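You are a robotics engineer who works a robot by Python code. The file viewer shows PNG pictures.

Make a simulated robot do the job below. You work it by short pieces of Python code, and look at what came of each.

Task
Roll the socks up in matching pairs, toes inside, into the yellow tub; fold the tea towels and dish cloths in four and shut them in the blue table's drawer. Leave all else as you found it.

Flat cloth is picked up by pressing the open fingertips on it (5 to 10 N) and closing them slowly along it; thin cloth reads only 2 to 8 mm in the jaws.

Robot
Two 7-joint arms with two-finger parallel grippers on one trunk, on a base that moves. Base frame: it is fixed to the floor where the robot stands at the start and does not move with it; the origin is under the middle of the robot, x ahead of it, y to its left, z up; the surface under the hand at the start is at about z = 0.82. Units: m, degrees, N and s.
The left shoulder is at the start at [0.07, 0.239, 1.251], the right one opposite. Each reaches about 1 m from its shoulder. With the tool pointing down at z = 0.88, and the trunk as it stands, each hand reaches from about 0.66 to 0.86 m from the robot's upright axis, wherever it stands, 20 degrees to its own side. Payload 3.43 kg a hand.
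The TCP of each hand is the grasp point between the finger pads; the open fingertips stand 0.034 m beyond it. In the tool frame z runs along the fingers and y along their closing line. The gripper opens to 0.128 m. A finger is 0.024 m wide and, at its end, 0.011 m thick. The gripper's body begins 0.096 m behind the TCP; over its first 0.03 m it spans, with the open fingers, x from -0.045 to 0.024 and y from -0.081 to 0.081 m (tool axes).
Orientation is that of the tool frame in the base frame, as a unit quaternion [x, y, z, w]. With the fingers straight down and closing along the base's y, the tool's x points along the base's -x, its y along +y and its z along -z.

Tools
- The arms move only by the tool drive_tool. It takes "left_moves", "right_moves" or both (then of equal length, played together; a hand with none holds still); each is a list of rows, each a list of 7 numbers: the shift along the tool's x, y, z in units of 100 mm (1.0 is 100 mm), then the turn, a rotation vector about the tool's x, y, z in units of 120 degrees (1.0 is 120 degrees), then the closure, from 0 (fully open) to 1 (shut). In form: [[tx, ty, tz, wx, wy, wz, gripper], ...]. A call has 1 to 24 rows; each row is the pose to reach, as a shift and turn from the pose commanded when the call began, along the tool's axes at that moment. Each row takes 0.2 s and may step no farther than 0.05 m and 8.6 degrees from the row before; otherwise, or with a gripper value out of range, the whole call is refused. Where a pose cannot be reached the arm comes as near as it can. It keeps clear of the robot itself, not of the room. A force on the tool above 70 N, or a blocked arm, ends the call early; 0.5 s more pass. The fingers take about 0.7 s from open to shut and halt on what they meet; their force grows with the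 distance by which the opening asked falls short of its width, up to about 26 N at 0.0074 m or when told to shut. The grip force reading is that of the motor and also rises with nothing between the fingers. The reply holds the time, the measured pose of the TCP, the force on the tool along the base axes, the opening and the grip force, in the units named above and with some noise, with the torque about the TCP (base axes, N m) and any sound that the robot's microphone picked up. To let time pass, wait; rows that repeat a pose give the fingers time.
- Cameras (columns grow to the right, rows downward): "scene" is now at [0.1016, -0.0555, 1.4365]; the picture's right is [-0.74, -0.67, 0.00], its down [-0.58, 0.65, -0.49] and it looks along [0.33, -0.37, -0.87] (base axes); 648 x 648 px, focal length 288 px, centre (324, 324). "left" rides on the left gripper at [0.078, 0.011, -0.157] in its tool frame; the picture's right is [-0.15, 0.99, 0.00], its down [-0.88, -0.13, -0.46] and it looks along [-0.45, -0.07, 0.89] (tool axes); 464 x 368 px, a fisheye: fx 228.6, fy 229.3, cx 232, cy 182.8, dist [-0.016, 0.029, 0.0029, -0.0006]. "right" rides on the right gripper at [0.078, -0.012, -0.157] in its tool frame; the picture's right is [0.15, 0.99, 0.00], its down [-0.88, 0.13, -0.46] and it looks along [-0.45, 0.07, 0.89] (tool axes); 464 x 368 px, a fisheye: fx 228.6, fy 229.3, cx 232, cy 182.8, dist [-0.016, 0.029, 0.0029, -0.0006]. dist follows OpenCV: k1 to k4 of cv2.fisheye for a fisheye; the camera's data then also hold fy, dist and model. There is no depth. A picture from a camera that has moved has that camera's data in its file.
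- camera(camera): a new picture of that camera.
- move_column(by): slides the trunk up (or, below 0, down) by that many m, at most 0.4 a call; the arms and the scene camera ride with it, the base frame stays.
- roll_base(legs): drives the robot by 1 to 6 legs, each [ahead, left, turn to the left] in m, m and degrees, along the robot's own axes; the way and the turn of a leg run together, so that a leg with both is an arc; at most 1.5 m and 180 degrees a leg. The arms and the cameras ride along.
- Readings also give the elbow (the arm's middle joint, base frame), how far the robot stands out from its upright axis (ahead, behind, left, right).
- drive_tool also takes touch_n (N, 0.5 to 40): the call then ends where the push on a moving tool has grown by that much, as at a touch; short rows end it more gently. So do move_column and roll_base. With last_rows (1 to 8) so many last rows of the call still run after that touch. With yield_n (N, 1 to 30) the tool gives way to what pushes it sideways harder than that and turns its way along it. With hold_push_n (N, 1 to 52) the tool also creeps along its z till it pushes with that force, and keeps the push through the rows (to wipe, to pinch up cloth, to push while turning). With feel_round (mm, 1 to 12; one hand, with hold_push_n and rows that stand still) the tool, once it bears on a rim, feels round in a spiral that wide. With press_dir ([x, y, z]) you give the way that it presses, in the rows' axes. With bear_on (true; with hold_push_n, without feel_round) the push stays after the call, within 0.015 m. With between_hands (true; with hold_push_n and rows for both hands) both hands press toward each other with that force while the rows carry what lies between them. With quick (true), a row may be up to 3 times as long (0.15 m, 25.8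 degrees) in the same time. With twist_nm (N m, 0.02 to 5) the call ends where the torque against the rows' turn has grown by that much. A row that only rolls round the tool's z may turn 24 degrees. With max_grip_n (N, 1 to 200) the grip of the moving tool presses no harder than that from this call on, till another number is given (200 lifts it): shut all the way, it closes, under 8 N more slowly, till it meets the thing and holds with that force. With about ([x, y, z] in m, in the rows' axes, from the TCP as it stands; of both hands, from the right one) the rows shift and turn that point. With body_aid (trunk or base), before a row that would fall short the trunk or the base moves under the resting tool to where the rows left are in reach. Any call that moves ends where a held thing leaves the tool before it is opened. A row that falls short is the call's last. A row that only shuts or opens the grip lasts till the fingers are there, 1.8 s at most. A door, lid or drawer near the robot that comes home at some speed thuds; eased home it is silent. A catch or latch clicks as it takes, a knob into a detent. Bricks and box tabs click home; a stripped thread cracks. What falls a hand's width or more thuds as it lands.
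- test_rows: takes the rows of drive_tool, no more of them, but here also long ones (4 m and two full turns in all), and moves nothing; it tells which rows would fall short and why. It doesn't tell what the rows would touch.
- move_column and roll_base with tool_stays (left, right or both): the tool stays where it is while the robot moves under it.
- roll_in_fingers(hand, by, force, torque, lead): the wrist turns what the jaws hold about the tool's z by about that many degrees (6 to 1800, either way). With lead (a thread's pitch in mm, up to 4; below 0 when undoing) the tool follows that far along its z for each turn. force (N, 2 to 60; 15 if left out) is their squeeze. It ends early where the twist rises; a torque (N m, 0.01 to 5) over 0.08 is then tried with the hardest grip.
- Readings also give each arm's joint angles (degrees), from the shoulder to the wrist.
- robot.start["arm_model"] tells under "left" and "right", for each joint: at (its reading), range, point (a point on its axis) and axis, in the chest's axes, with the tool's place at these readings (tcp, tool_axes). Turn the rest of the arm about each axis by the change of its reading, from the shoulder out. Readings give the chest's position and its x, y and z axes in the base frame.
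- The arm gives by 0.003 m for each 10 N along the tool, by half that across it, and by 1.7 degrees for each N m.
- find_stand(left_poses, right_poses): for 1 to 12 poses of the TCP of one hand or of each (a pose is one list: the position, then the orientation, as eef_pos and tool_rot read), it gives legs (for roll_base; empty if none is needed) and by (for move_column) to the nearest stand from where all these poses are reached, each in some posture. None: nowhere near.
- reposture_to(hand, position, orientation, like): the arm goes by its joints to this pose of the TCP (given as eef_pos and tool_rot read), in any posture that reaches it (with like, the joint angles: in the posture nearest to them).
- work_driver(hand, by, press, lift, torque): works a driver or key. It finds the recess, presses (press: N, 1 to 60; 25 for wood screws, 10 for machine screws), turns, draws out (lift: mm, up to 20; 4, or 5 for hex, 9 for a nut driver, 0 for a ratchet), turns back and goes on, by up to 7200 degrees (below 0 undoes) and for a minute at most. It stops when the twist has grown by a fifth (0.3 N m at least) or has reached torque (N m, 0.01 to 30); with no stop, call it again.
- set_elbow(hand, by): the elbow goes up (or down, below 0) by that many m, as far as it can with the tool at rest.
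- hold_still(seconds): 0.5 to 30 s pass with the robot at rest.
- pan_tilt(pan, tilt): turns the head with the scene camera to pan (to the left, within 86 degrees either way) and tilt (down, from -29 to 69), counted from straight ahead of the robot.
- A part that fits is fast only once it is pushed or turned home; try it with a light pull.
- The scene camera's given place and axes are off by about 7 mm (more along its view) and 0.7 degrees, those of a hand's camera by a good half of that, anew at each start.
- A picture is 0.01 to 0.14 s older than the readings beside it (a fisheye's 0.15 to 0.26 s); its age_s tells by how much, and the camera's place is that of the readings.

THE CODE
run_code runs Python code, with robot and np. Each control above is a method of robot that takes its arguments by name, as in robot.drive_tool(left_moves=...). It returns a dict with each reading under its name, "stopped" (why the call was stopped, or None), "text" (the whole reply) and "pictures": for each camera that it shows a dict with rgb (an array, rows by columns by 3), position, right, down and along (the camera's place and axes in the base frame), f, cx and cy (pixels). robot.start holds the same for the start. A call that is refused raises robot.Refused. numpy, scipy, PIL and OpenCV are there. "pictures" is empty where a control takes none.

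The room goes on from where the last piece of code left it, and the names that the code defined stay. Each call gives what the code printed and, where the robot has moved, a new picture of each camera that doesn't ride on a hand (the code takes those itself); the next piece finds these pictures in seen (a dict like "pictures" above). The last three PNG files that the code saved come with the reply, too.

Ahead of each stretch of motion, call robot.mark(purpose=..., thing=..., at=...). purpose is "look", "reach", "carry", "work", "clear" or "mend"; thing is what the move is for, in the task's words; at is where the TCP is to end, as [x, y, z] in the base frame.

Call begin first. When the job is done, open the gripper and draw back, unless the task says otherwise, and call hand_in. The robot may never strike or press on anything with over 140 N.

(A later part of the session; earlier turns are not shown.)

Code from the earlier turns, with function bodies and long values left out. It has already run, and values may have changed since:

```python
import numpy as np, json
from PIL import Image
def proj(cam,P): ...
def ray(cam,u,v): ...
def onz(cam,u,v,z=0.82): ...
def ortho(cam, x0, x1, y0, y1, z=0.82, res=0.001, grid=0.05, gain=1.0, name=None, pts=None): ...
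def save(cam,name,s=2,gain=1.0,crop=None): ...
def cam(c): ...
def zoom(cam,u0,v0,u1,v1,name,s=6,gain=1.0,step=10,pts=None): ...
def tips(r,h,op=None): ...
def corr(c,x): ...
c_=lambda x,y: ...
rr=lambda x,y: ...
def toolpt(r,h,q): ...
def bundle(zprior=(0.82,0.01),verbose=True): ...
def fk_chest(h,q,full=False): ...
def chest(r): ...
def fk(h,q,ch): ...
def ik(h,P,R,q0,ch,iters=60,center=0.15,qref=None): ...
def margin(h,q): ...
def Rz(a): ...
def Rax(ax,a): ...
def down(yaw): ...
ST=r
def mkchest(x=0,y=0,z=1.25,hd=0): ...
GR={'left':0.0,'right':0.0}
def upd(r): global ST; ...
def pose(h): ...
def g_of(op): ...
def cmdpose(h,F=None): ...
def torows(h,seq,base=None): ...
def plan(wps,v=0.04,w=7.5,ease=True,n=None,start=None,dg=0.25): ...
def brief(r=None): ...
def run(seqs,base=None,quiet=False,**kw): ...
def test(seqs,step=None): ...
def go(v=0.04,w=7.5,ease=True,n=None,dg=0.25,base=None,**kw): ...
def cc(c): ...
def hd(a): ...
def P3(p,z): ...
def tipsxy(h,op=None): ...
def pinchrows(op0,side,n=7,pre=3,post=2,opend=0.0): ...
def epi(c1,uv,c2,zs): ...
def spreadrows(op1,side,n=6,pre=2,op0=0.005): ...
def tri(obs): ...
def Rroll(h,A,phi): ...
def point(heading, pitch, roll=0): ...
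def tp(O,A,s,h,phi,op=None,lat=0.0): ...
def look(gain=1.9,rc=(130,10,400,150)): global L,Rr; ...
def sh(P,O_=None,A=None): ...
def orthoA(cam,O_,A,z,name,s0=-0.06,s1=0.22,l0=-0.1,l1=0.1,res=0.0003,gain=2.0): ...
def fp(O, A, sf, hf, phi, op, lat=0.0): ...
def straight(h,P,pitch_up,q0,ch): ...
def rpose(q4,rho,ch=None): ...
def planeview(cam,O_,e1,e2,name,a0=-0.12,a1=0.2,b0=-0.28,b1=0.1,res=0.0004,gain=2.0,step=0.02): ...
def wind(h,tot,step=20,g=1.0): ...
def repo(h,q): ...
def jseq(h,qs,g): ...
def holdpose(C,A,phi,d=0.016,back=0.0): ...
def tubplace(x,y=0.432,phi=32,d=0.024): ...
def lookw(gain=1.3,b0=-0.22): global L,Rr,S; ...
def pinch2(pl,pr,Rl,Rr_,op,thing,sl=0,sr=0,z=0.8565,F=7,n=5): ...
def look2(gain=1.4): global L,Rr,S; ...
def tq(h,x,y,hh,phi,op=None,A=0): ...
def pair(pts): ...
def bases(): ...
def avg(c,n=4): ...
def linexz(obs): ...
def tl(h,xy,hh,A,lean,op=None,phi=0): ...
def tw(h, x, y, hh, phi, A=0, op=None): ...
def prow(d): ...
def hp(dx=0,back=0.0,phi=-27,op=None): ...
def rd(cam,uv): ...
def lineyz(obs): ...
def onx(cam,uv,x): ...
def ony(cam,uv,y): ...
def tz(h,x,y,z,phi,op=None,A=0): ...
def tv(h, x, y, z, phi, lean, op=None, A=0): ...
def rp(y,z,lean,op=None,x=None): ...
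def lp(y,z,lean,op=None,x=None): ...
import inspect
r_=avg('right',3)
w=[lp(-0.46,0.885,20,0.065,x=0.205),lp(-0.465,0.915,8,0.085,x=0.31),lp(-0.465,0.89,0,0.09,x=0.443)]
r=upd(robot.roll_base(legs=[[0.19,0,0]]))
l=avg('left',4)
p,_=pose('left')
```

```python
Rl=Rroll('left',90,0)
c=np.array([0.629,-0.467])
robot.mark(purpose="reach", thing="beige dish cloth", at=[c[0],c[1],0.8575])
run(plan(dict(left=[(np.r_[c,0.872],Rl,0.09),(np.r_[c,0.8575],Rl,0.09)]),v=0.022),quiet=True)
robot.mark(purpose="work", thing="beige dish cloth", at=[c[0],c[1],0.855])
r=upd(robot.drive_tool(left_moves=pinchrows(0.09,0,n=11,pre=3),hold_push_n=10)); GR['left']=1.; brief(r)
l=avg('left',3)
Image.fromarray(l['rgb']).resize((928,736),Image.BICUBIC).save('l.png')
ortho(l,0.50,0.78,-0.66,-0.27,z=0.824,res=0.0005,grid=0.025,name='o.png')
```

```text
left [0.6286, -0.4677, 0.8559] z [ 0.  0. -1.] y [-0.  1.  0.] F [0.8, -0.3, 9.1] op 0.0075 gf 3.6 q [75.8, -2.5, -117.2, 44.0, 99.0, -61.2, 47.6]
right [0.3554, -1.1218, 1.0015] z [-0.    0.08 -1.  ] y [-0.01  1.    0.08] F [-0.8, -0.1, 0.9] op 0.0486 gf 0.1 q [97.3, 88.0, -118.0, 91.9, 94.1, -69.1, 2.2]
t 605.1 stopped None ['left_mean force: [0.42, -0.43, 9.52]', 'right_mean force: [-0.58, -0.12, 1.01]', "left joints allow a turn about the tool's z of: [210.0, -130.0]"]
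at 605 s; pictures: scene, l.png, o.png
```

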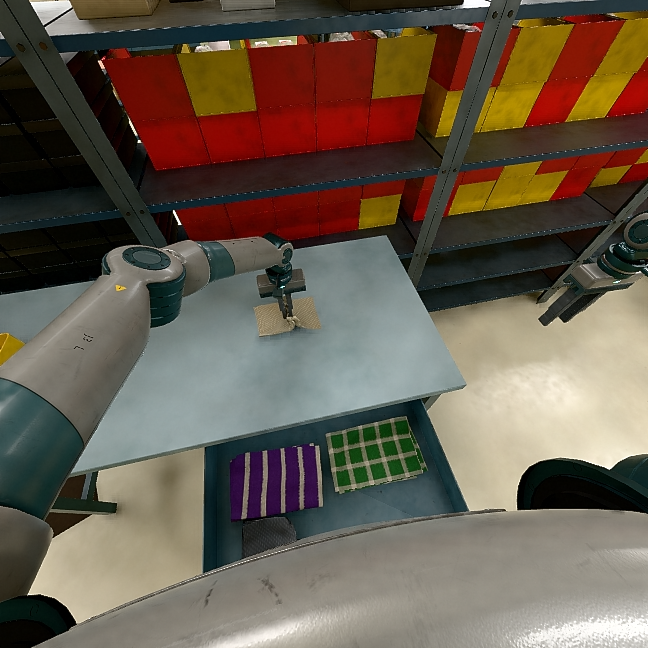

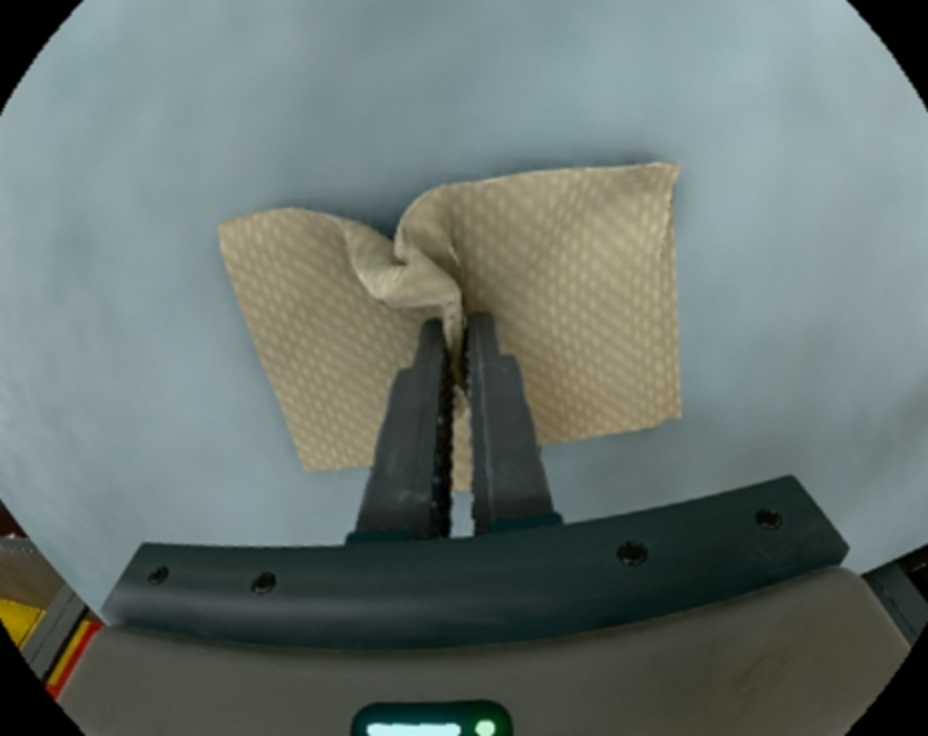

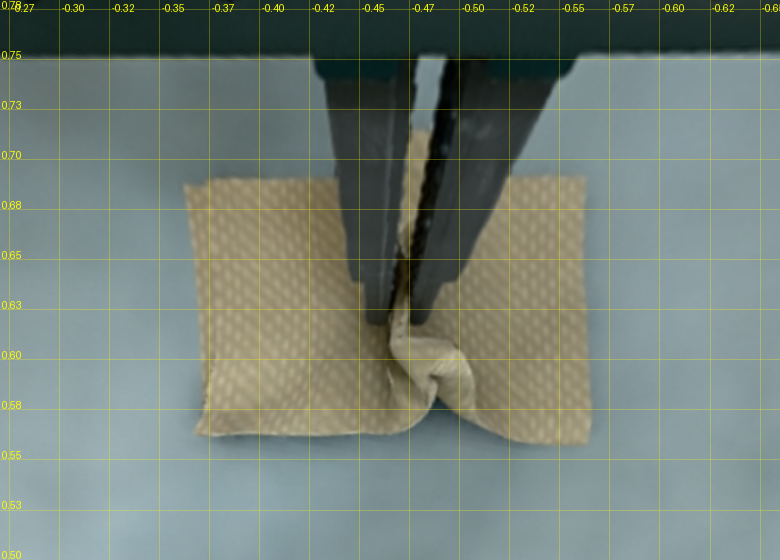

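```python
robot.mark(purpose="work", thing="beige dish cloth", at=[0.62,-0.467,0.99])
b={'left':cmdpose('left',[0,0,9])}
sq=plan(dict(left=[tq('left',0.629,-0.467,0.05,0,0.0,A=90),tq('left',0.62,-0.467,0.135,0,0.0,A=90)]),v=0.016)
r=run(sq,base=b)
l=avg('left',3); s=avg('scene',3)
Image.fromarray(l['rgb']).resize((928,736),Image.BICUBIC).save('l.png')
zoom(s,220,200,360,360,'z.png',6)
```

```text
left [0.6192, -0.4661, 0.988] z [-0.01  0.   -1.  ] y [0. 1. 0.] F [0.6, -0.7, -0.1] op 0.0045 gf 26.0 q [89.0, 4.4, -114.0, 63.4, 100.5, -68.0, 57.0]
right [0.3562, -1.1217, 1.0013] z [-0.    0.08 -1.  ] y [-0.01  1.    0.08] F [-0.5, -0.3, 0.4] op 0.0486 gf 0.0 q [97.4, 88.1, -117.9, 92.0, 94.0, -69.3, 2.2]
t 607.9 stopped None ["left joints allow a turn about the tool's z of: [220.0, -120.0]"]
at 608 s; pictures: scene, l.png, z.png
```

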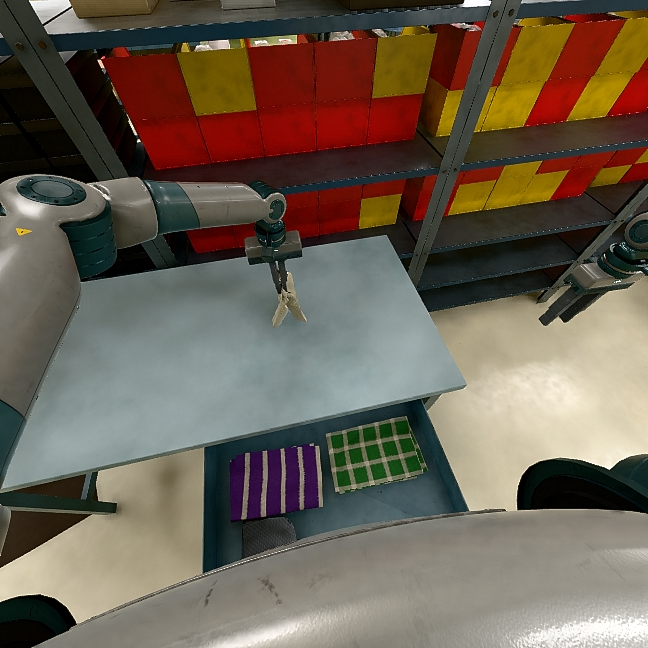

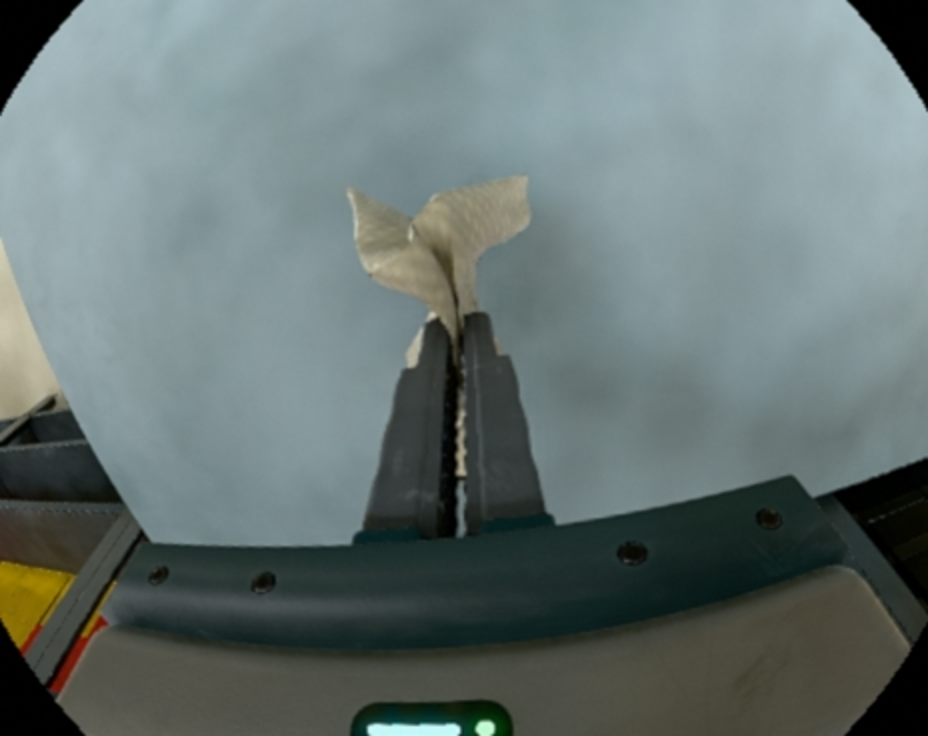

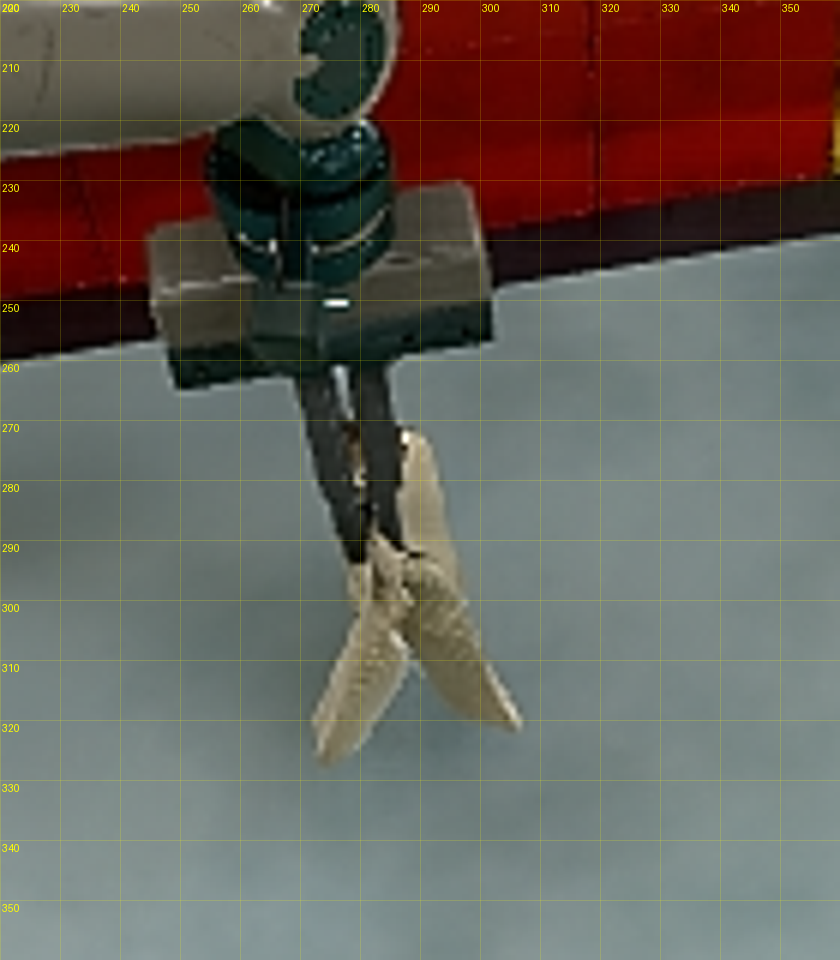

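```python
robot.mark(purpose="carry", thing="beige dish cloth", at=[0.04,-0.61,0.735])
r=upd(robot.roll_base(legs=[[-0.195,0,0]])); brief(r); print(ST['robot x, y, heading'])
car=[lp(-0.56,0.96,6,0,x=0.24),lp(-0.72,0.945,18,0,x=0.08),lp(-0.83,0.915,27,0,x=0.04),lp(-0.848,0.855,30,0,x=0.04)]
sq=plan(dict(left=car),v=0.036); t=test(sq)
if 'fall short' not in t['text']:
    r=run(sq)
l=avg('left',3); s=avg('scene',3)
Image.fromarray(l['rgb']).resize((928,736),Image.BICUBIC).save('l.png')
zoom(s,330,330,530,530,'z.png',5)
```

```text
left [0.4256, -0.465, 0.9879] z [-0.01  0.   -1.  ] y [0. 1. 0.] F [0.4, -0.8, 0.0] op 0.0045 gf 26.1 q [89.0, 4.5, -114.0, 63.7, 100.4, -67.9, 57.1]
right [0.1639, -1.1215, 1.0011] z [-0.    0.08 -1.  ] y [-0.01  1.    0.08] F [-0.8, -0.5, 1.0] op 0.0486 gf 0.0 q [97.4, 88.1, -117.9, 92.1, 94.0, -69.3, 2.2]
t 610.6 stopped None []
[-0.2777, -0.4604, 0.4]
18 rows: every row is in reach
left [0.04, -0.8314, 0.8848] z [ 0.   -0.5  -0.87] y [ 0.    0.87 -0.5 ] F [0.9, -1.4, 1.8] op 0.0042 gf 26.0 q [59.6, -19.5, -108.7, 84.9, 48.6, -53.4, 116.4]
right [0.1636, -1.1216, 1.0012] z [-0.    0.08 -1.  ] y [-0.01  1.    0.08] F [-0.5, 0.0, 1.0] op 0.0486 gf 0.1 q [97.3, 87.9, -117.8, 92.1, 94.0, -69.3, 2.4]
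t 615.0 stopped None ["left joints allow a turn about the tool's z of: [30.0, -60.0]"]
at 616 s; pictures: scene, l.png, z.png
```

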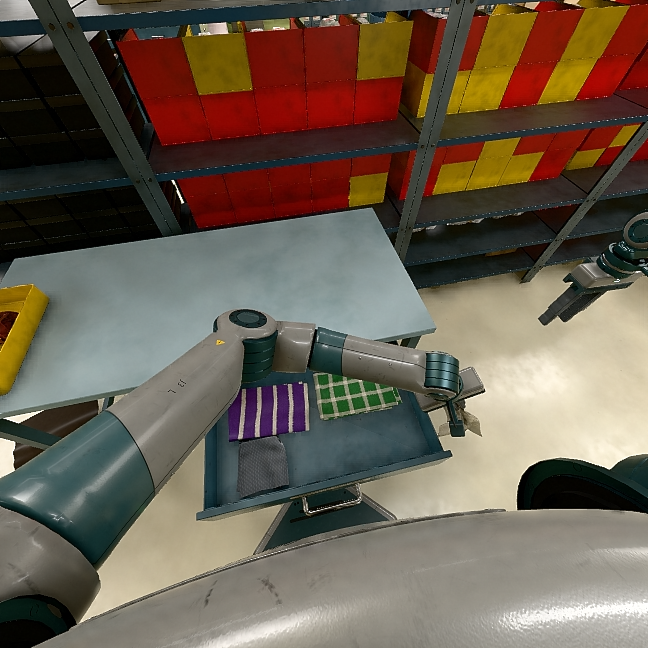

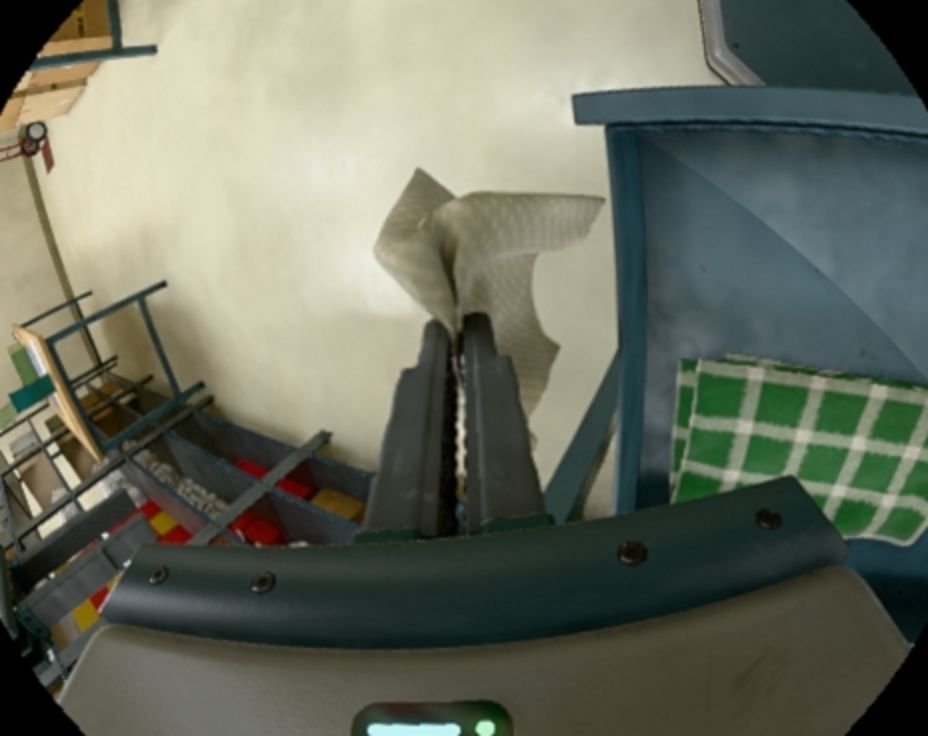

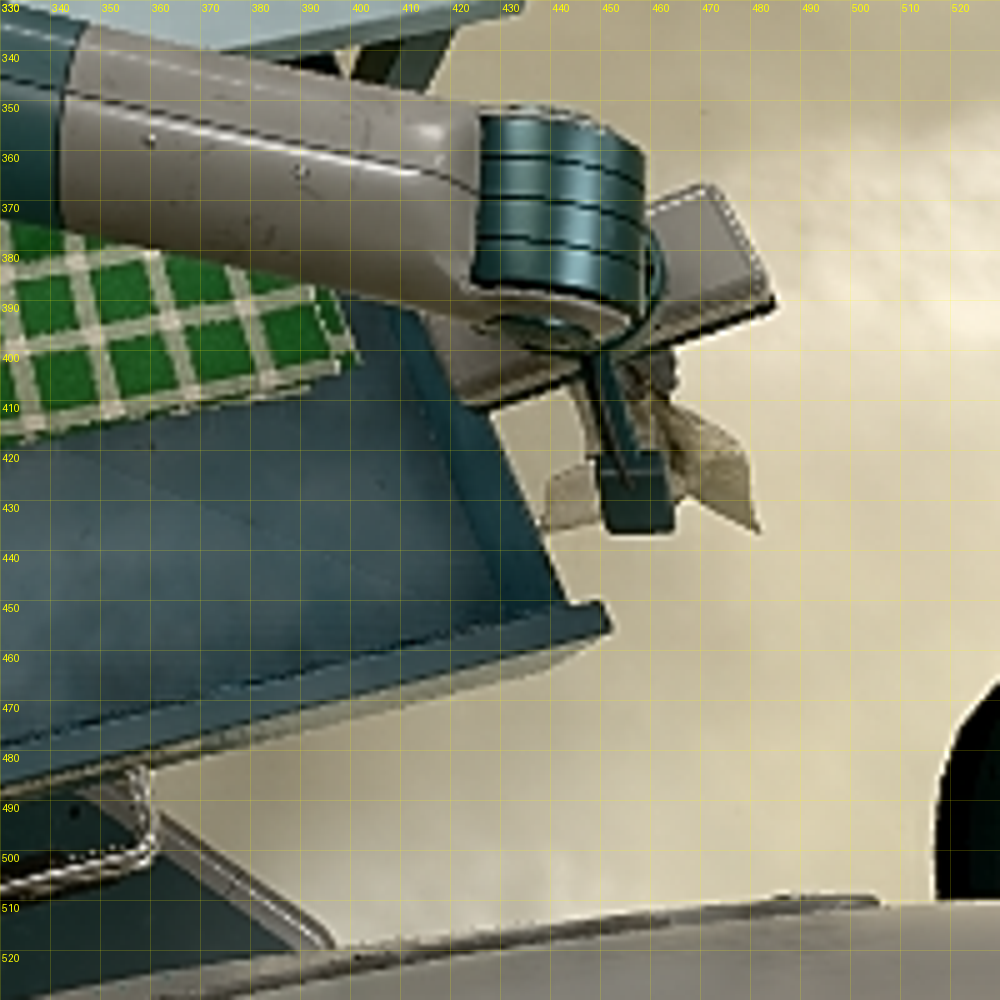

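```python
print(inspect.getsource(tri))
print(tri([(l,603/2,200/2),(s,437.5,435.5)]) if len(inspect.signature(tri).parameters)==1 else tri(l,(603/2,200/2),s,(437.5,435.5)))
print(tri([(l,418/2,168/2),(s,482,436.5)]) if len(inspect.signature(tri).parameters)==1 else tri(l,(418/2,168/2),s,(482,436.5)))
print([np.round(onz(l,u/2,v/2,0.78),3) for u,v in [(606,128),(618,300),(636,130),(645,300)]])
print([np.round(onz(l,u/2,v/2,0.695),3) for u,v in [(680,358),(730,355),(925,385)]])
```

```text
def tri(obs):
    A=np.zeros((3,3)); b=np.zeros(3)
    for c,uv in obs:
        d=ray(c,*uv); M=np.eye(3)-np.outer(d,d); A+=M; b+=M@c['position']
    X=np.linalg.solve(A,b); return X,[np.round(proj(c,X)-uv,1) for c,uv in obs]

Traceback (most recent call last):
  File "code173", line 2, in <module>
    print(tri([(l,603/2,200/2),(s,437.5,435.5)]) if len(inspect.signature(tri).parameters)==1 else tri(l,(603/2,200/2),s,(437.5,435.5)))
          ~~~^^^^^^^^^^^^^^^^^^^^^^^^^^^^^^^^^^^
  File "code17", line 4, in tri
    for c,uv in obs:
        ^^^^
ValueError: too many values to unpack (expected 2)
at 616 s; pictures: none, as the robot has not moved
```

```python
print(tri([(l,(603/2,200/2)),(s,(437.5,435.5))]))
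print(tri([(l,(418/2,168/2)),(s,(482,436.5))]))
print([np.round(onz(l,u/2,v/2,0.78),3) for u,v in [(606,128),(618,300),(636,130),(645,300)]])
print([np.round(onz(l,u/2,v/2,0.695),3) for u,v in [(680,358),(730,355),(925,385)]])
```

```text
(array([-0.00211133, -0.80574551,  0.76019442]), [array([0.2, 1.1]), array([0.3, 0.5])])
(array([-0.03170555, -0.9063474 ,  0.78468137]), [array([-0.2,  0.5]), array([-0. ,  0.2])])
[array([-0.042, -0.796,  0.78 ]), array([ 0.047, -0.796,  0.78 ]), array([-0.041, -0.781,  0.78 ]), array([ 0.046, -0.781,  0.78 ])]
[array([ 0.121, -0.766,  0.695]), array([ 0.114, -0.728,  0.695]), array([ 0.118, -0.571,  0.695])]
at 616 s; pictures: none, as the robot has not moved
```

```python
xb=0.045
lay=[lp(-0.79,0.835,31,0,x=xb),lp(-0.74,0.80,34,0,x=xb),lp(-0.69,0.748,38,0,x=xb),lp(-0.632,0.708,41,0,x=xb)]
robot.mark(purpose="carry", thing="beige dish cloth", at=[float(v) for v in lay[-1][0]])
sq=plan(dict(left=lay),v=0.02); t=test(sq)
if 'fall short' not in t['text']:
    r=run(sq)
l=avg('left',3); s=avg('scene',3)
Image.fromarray(l['rgb']).resize((928,736),Image.BICUBIC).save('l.png')
zoom(s,300,330,500,530,'z.png',5)
```

```text
15 rows: every row is in reach
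left [0.0447, -0.6104, 0.7328] z [-0.   -0.66 -0.76] y [-0.    0.76 -0.66] F [1.2, -2.3, 2.8] op 0.0042 gf 25.7 q [45.5, 12.9, -114.2, 95.1, 22.0, -28.7, 114.6]
right [0.1637, -1.1214, 1.0012] z [-0.    0.08 -1.  ] y [-0.01  1.    0.08] F [-0.3, 0.3, 1.2] op 0.0486 gf 0.1 q [97.2, 87.8, -117.9, 91.8, 94.1, -69.1, 2.1]
t 620.0 stopped None ["left joints allow a turn about the tool's z of: [360.0, -150.0]"]
at 620 s; pictures: scene, l.png, z.png
```

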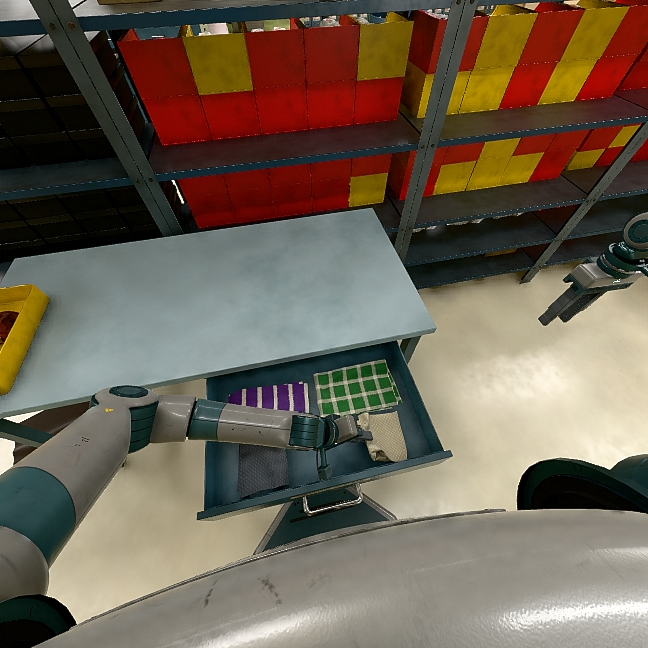

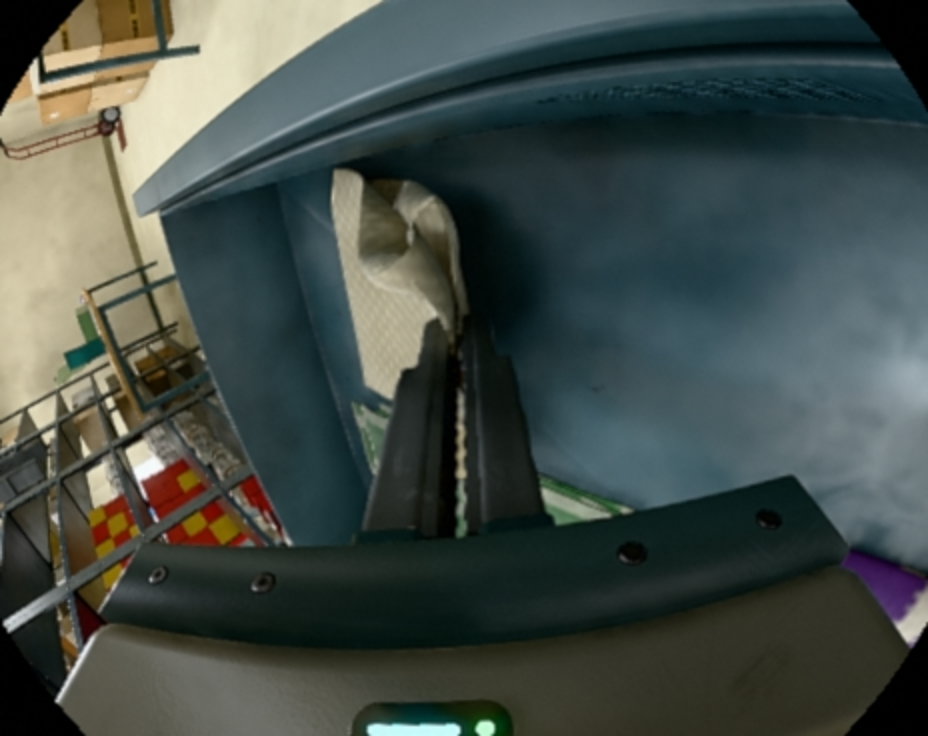

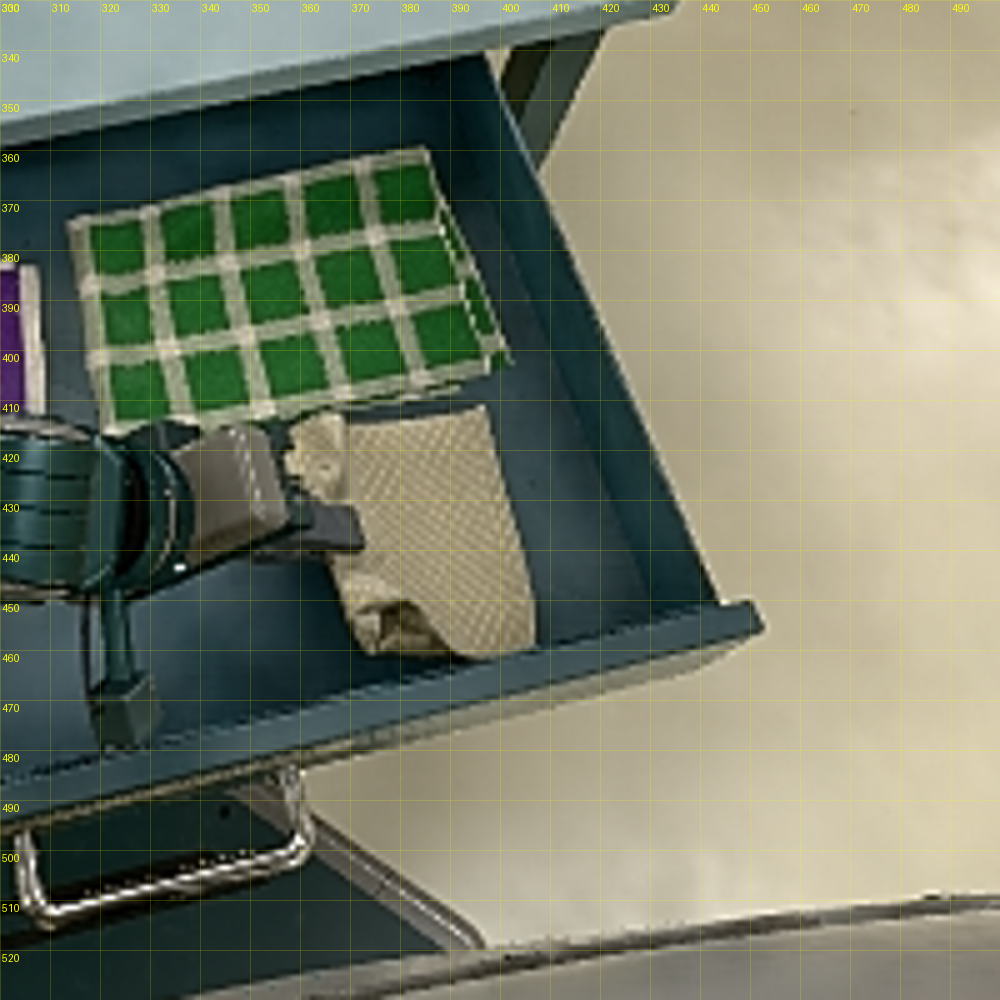

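```python
rel=[lp(-0.630,0.716,41,0.024,x=xb),lp(-0.590,0.732,41,0.03,x=xb),lp(-0.552,0.775,32,0.03,x=xb)]
robot.mark(purpose="clear", thing="beige dish cloth", at=[float(v) for v in rel[-1][0]])
sq=plan(dict(left=rel),v=0.02,dg=0.08); t=test(sq)
if 'fall short' not in t['text']:
    r=run(sq)
l=avg('left',4); s=avg('scene',4)
Image.fromarray(l['rgb']).resize((928,736),Image.BICUBIC).save('l.png')
zoom(s,330,380,450,490,'z.png',8)
ortho(l,-0.08,0.18,-0.82,-0.52,z=0.70,res=0.0004,grid=0.025,gain=1.3,name='o.png')
```

```text
9 rows: every row is in reach
left [0.0444, -0.5333, 0.8036] z [ 0.   -0.54 -0.84] y [-0.    0.84 -0.54] F [1.2, -0.7, 2.4] op 0.0294 gf 0.2 q [55.3, 20.3, -116.9, 114.4, 26.6, -44.0, 117.8]
right [0.1636, -1.1213, 1.0014] z [-0.    0.08 -1.  ] y [-0.01  1.    0.08] F [-0.5, -0.1, 1.2] op 0.0486 gf 0.0 q [97.2, 87.9, -117.8, 91.8, 94.1, -69.3, 2.1]
t 622.3 stopped None ["left joints allow a turn about the tool's z of: [340.0, -140.0]"]
at 622 s; pictures: scene, l.png, z.png, o.png
```

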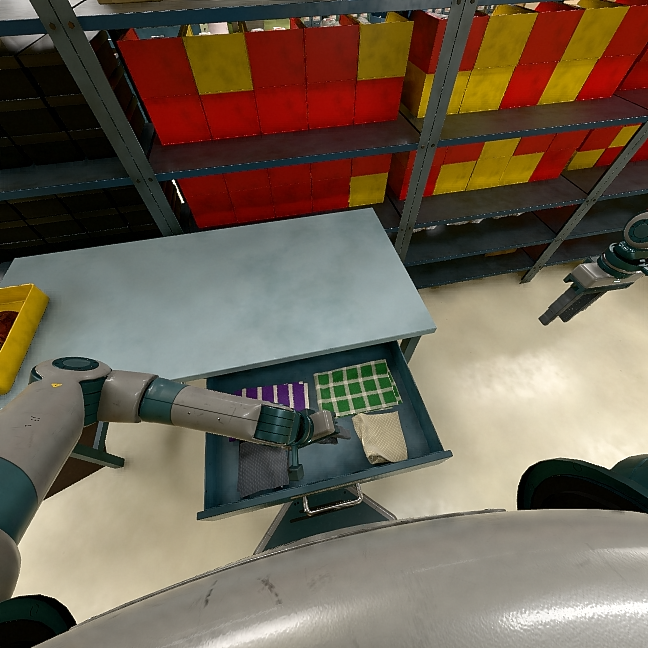

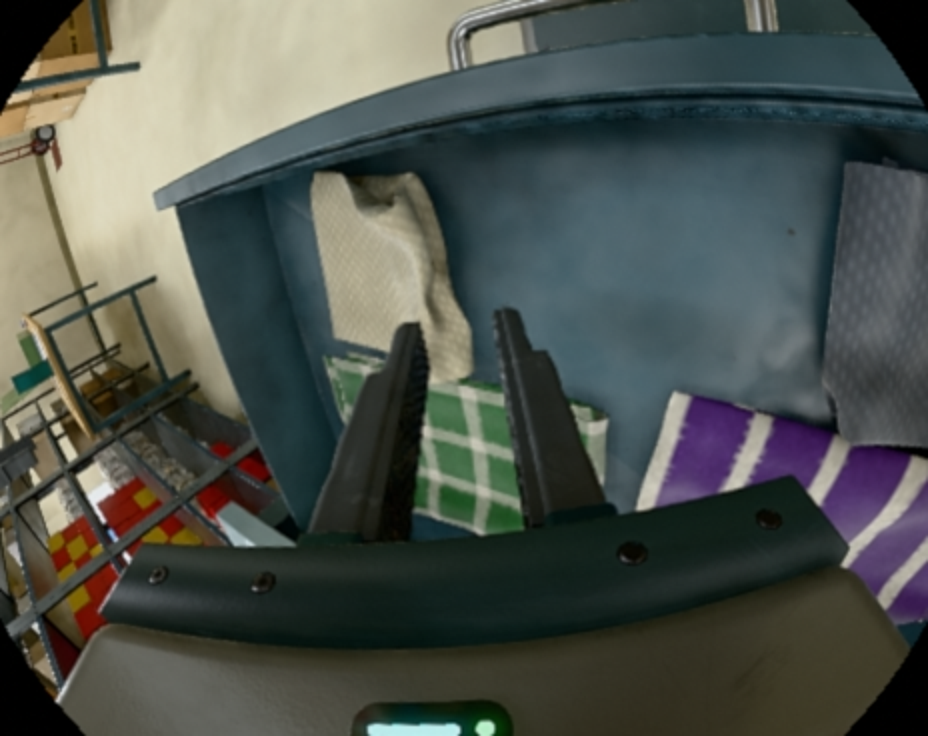

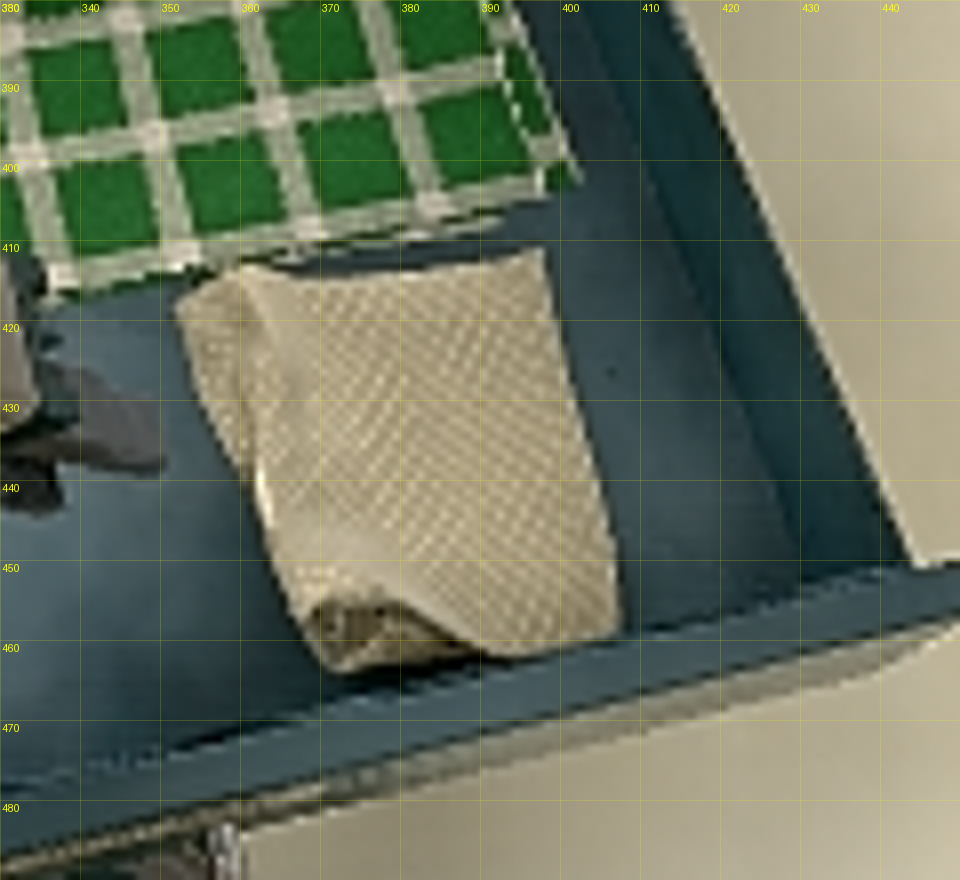

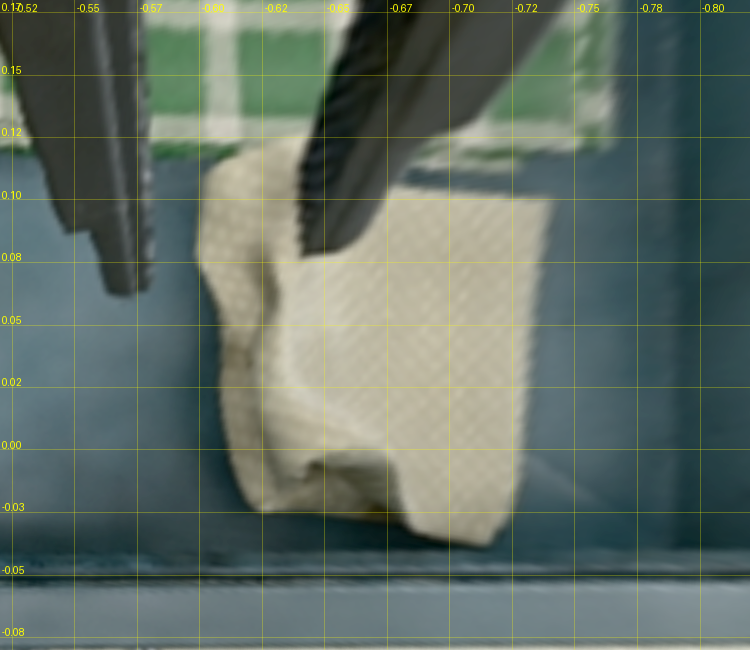

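```python
l=avg('left',8); r_=avg('right',8); s=avg('scene',6)
zoom(l,140,70,260,200,'z.png',7,1.3)
zoom(r_,340,50,440,150,'z2.png',9,1.3)
print(tri([(l,(393/2,203/2)),(s,(377,455))]))
```

```text
(array([-0.00588314, -0.64249878,  0.70148482]), [array([0. , 0.9]), array([0.1, 0.4])])
at 622 s; pictures: z.png, z2.png
```

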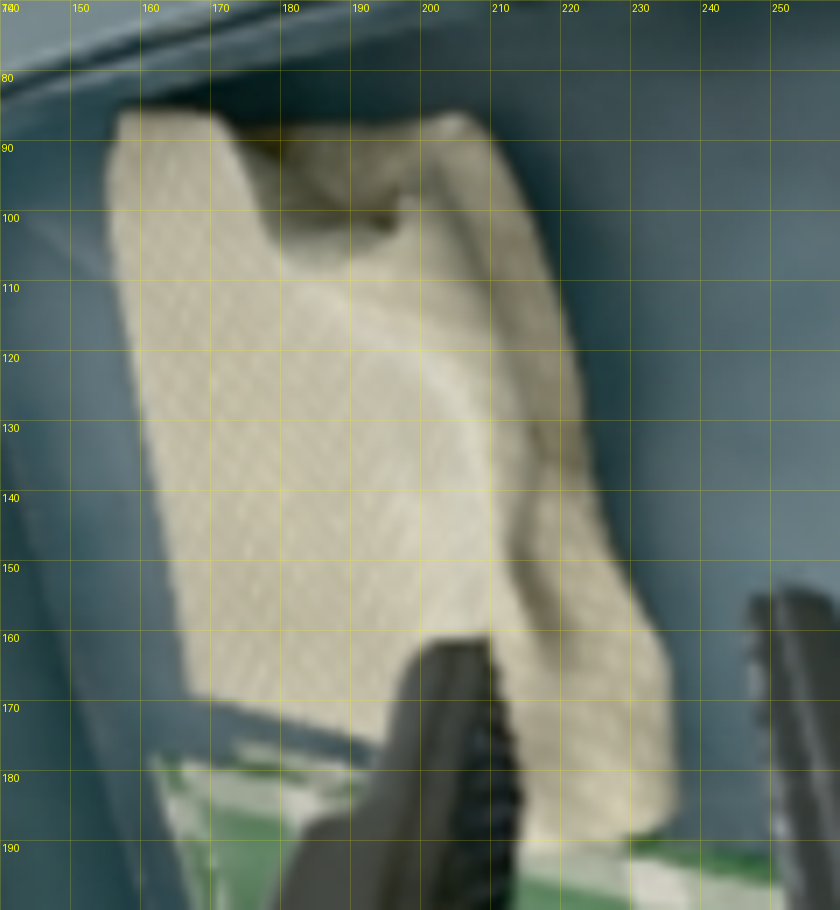

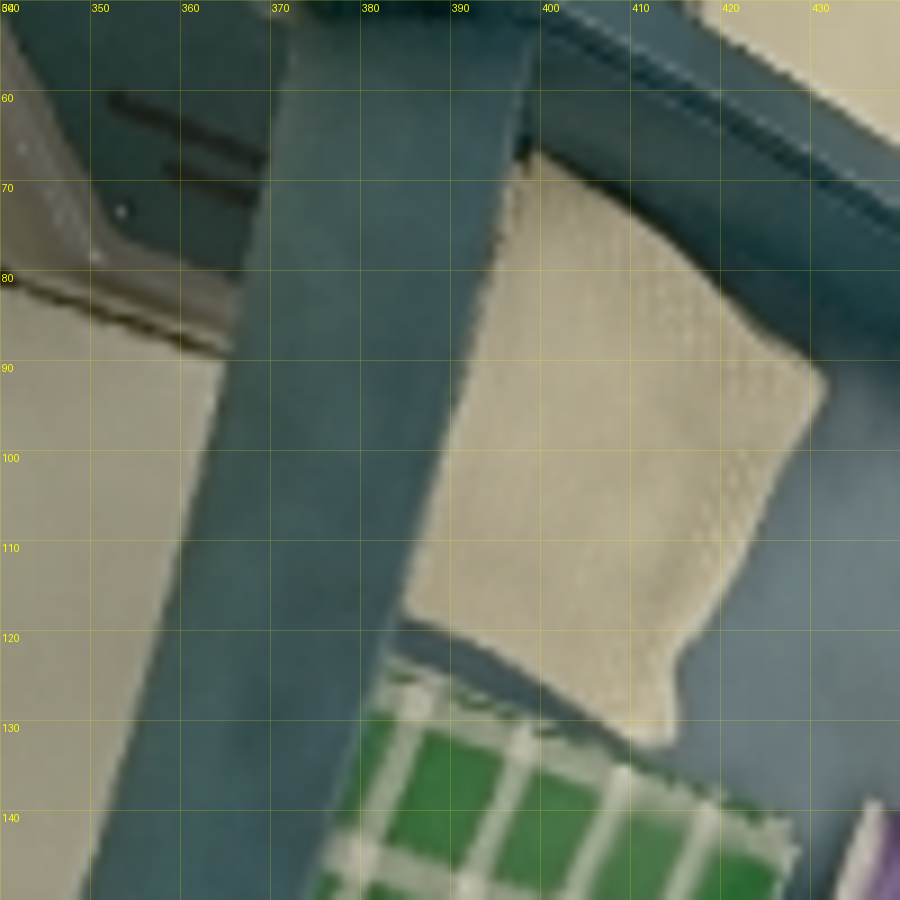

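```python
def ony_(cam,u,v,y):
    d=ray(cam,u,v); t=(y-cam['position'][1])/d[1]; return cam['position']+t*d
def onx_(cam,u,v,x):
    d=ray(cam,u,v); t=(x-cam['position'][0])/d[0]; return cam['position']+t*d
for uv in [(431.5,92),(427,101),(422,112),(415,123),(414.5,132)]:
    print(uv,[np.round(ony_(r_,*uv,y),3).tolist() for y in (-0.645,-0.63,-0.615,-0.60)])
print('corner far right',tri([(l,(167,169)),(s,(397.5,411.5)),(r_,(384.5,118))]))
print('corner near right',tri([(l,(156.5,86)),(r_,(399,66.5))]))
print('fold near',tri([(l,(205,86)),(s,(372,464))]), tri([(l,(205,86)),(r_,(431.5,92))]))
print('fold far top',tri([(s,(359.5,413)),(r_,(413,132.5))]))
print('arch',tri([(l,(182,107)),(s,(380,455))]),tri([(l,(188,108)),(s,(377,454.5))]))
a=ortho(l,-0.06,0.14,-0.77,-0.57,z=0.705,res=0.0005,grid=0.025,gain=1.3)
b=ortho(s,-0.06,0.14,-0.77,-0.57,z=0.705,res=0.0005,grid=0.025,gain=1.1)
c_=ortho(r_,-0.06,0.14,-0.77,-0.57,z=0.705,res=0.0005,grid=0.025,gain=1.3)
Image.fromarray(np.hstack([a,b,c_])).save('o.png')
print(l['position'],s['position'],r_['position'])
```

```text
(431.5, 92) [[-0.001, -0.645, 0.76], [-0.003, -0.63, 0.748], [-0.006, -0.615, 0.736], [-0.009, -0.6, 0.724]]
(427, 101) [[0.024, -0.645, 0.753], [0.022, -0.63, 0.741], [0.02, -0.615, 0.729], [0.018, -0.6, 0.717]]
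(422, 112) [[0.054, -0.645, 0.748], [0.053, -0.63, 0.736], [0.052, -0.615, 0.723], [0.051, -0.6, 0.711]]
(415, 123) [[0.087, -0.645, 0.736], [0.086, -0.63, 0.724], [0.086, -0.615, 0.711], [0.086, -0.6, 0.698]]
(414.5, 132) [[0.108, -0.645, 0.744], [0.109, -0.63, 0.732], [0.109, -0.615, 0.719], [0.11, -0.6, 0.707]]
corner far right (array([ 0.09895432, -0.73490249,  0.70782777]), [array([-1.4,  1.8]), array([-1.4, -0.3]), array([-0.8, -2. ])])
corner near right (array([-0.0362224 , -0.71756679,  0.69858738]), [array([0.7, 1.5]), array([ 0.2, -1. ])])
fold near (array([-0.02476745, -0.62152997,  0.70474773]), [array([-0. ,  0.5]), array([0. , 0.3])]) (array([-0.01754575, -0.60249757,  0.72574265]), [array([2.5, 7.6]), array([ 0.8, -3.2])])
fold far top (array([ 0.11226063, -0.62366876,  0.72215012]), [array([0. , 0.1]), array([-0. ,  0.1])])
arch (array([-0.00761752, -0.64610255,  0.72471129]), [array([-0.2, -1.8]), array([-0.2, -0.9])]) (array([-0.004738  , -0.63904529,  0.72205696]), [array([-0.1, -1.5]), array([-0.2, -0.7])])
[-0.03459311 -0.44281727  0.92237873] [-0.13493759 -0.4759557   1.56859398] [ 0.0921418  -1.14346882  1.15324644]
at 622 s; pictures: o.png
```

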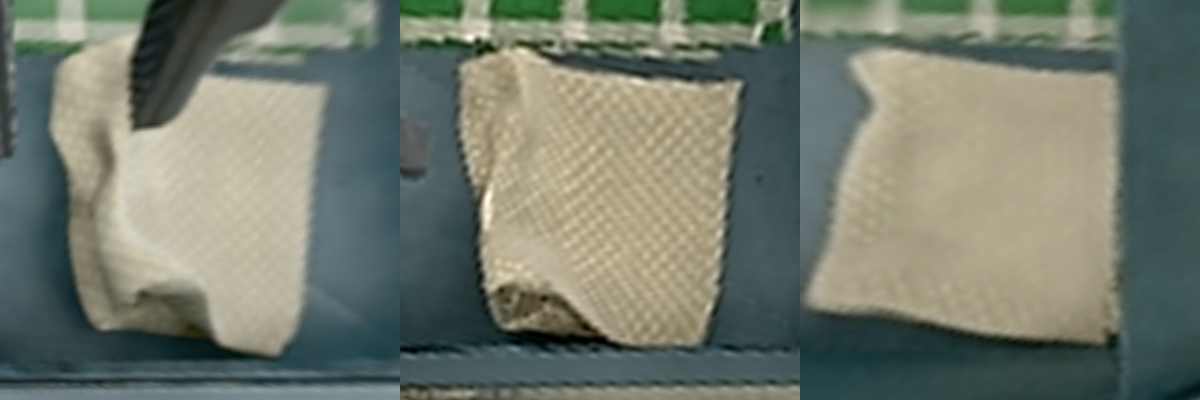

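```python
def lq(x,y,z,lean,op,A=0,phi=0): return tv('left',x,y,z,phi,lean,op,A=A)
for lean in (0,8,15):
    w=[lq(0.04,-0.60,0.80,(32+lean)/2,0.045,A=45),lq(0.035,-0.642,0.775,lean,0.058),lq(0.035,-0.636,0.745,lean,0.058),lq(0.035,-0.616,0.70,lean,0.058),lq(0.035,-0.616,0.80,lean,0.058)]
    print(lean); t=test(plan(dict(left=w),v=0.035))
print(np.round(Rroll('left',0,0),2))
```

```text
0
19 rows: every row is in reach
8
19 rows: every row is in reach
15
19 rows: every row is in reach
[[-0.  1.  0.]
 [ 1.  0.  0.]
 [ 0.  0. -1.]]
at 622 s; pictures: scene
```

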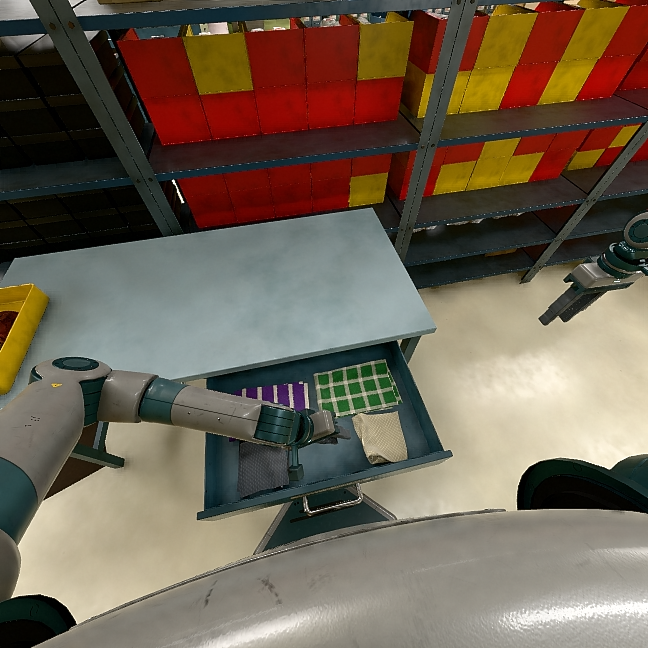

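```python
robot.mark(purpose="reach", thing="fold of the beige dish cloth", at=[0.035,-0.642,0.804])
w=[lq(0.04,-0.60,0.785,16,0.045,A=45),lq(0.035,-0.642,0.770,0,0.058)]
r=run(plan(dict(left=w),v=0.035))
l2=avg('left',5)
Image.fromarray(l2['rgb']).resize((928,736),Image.BICUBIC).save('l.png')
ortho(l2,-0.06,0.14,-0.77,-0.55,z=0.72,res=0.0003,grid=0.025,gain=1.3,name='o.png')
print(l2['position'])
```

```text
left [0.0355, -0.6425, 0.8032] z [-0.    0.01 -1.  ] y [ 1.  0. -0.] F [0.2, -0.2, -0.5] op 0.0573 gf 0.1 q [64.6, -14.8, -121.4, 91.9, 62.8, -68.8, 28.7]
right [0.1638, -1.1215, 1.0013] z [-0.    0.08 -1.  ] y [-0.01  1.    0.08] F [-0.3, 0.0, 0.4] op 0.0486 gf 0.1 q [97.3, 88.0, -117.7, 92.1, 94.0, -69.4, 2.4]
t 625.8 stopped None ["left joints allow a turn about the tool's z of: [200.0, -180.0]"]
[ 0.04805343 -0.5646426   0.95232708]
at 626 s; pictures: scene, l.png, o.png
```

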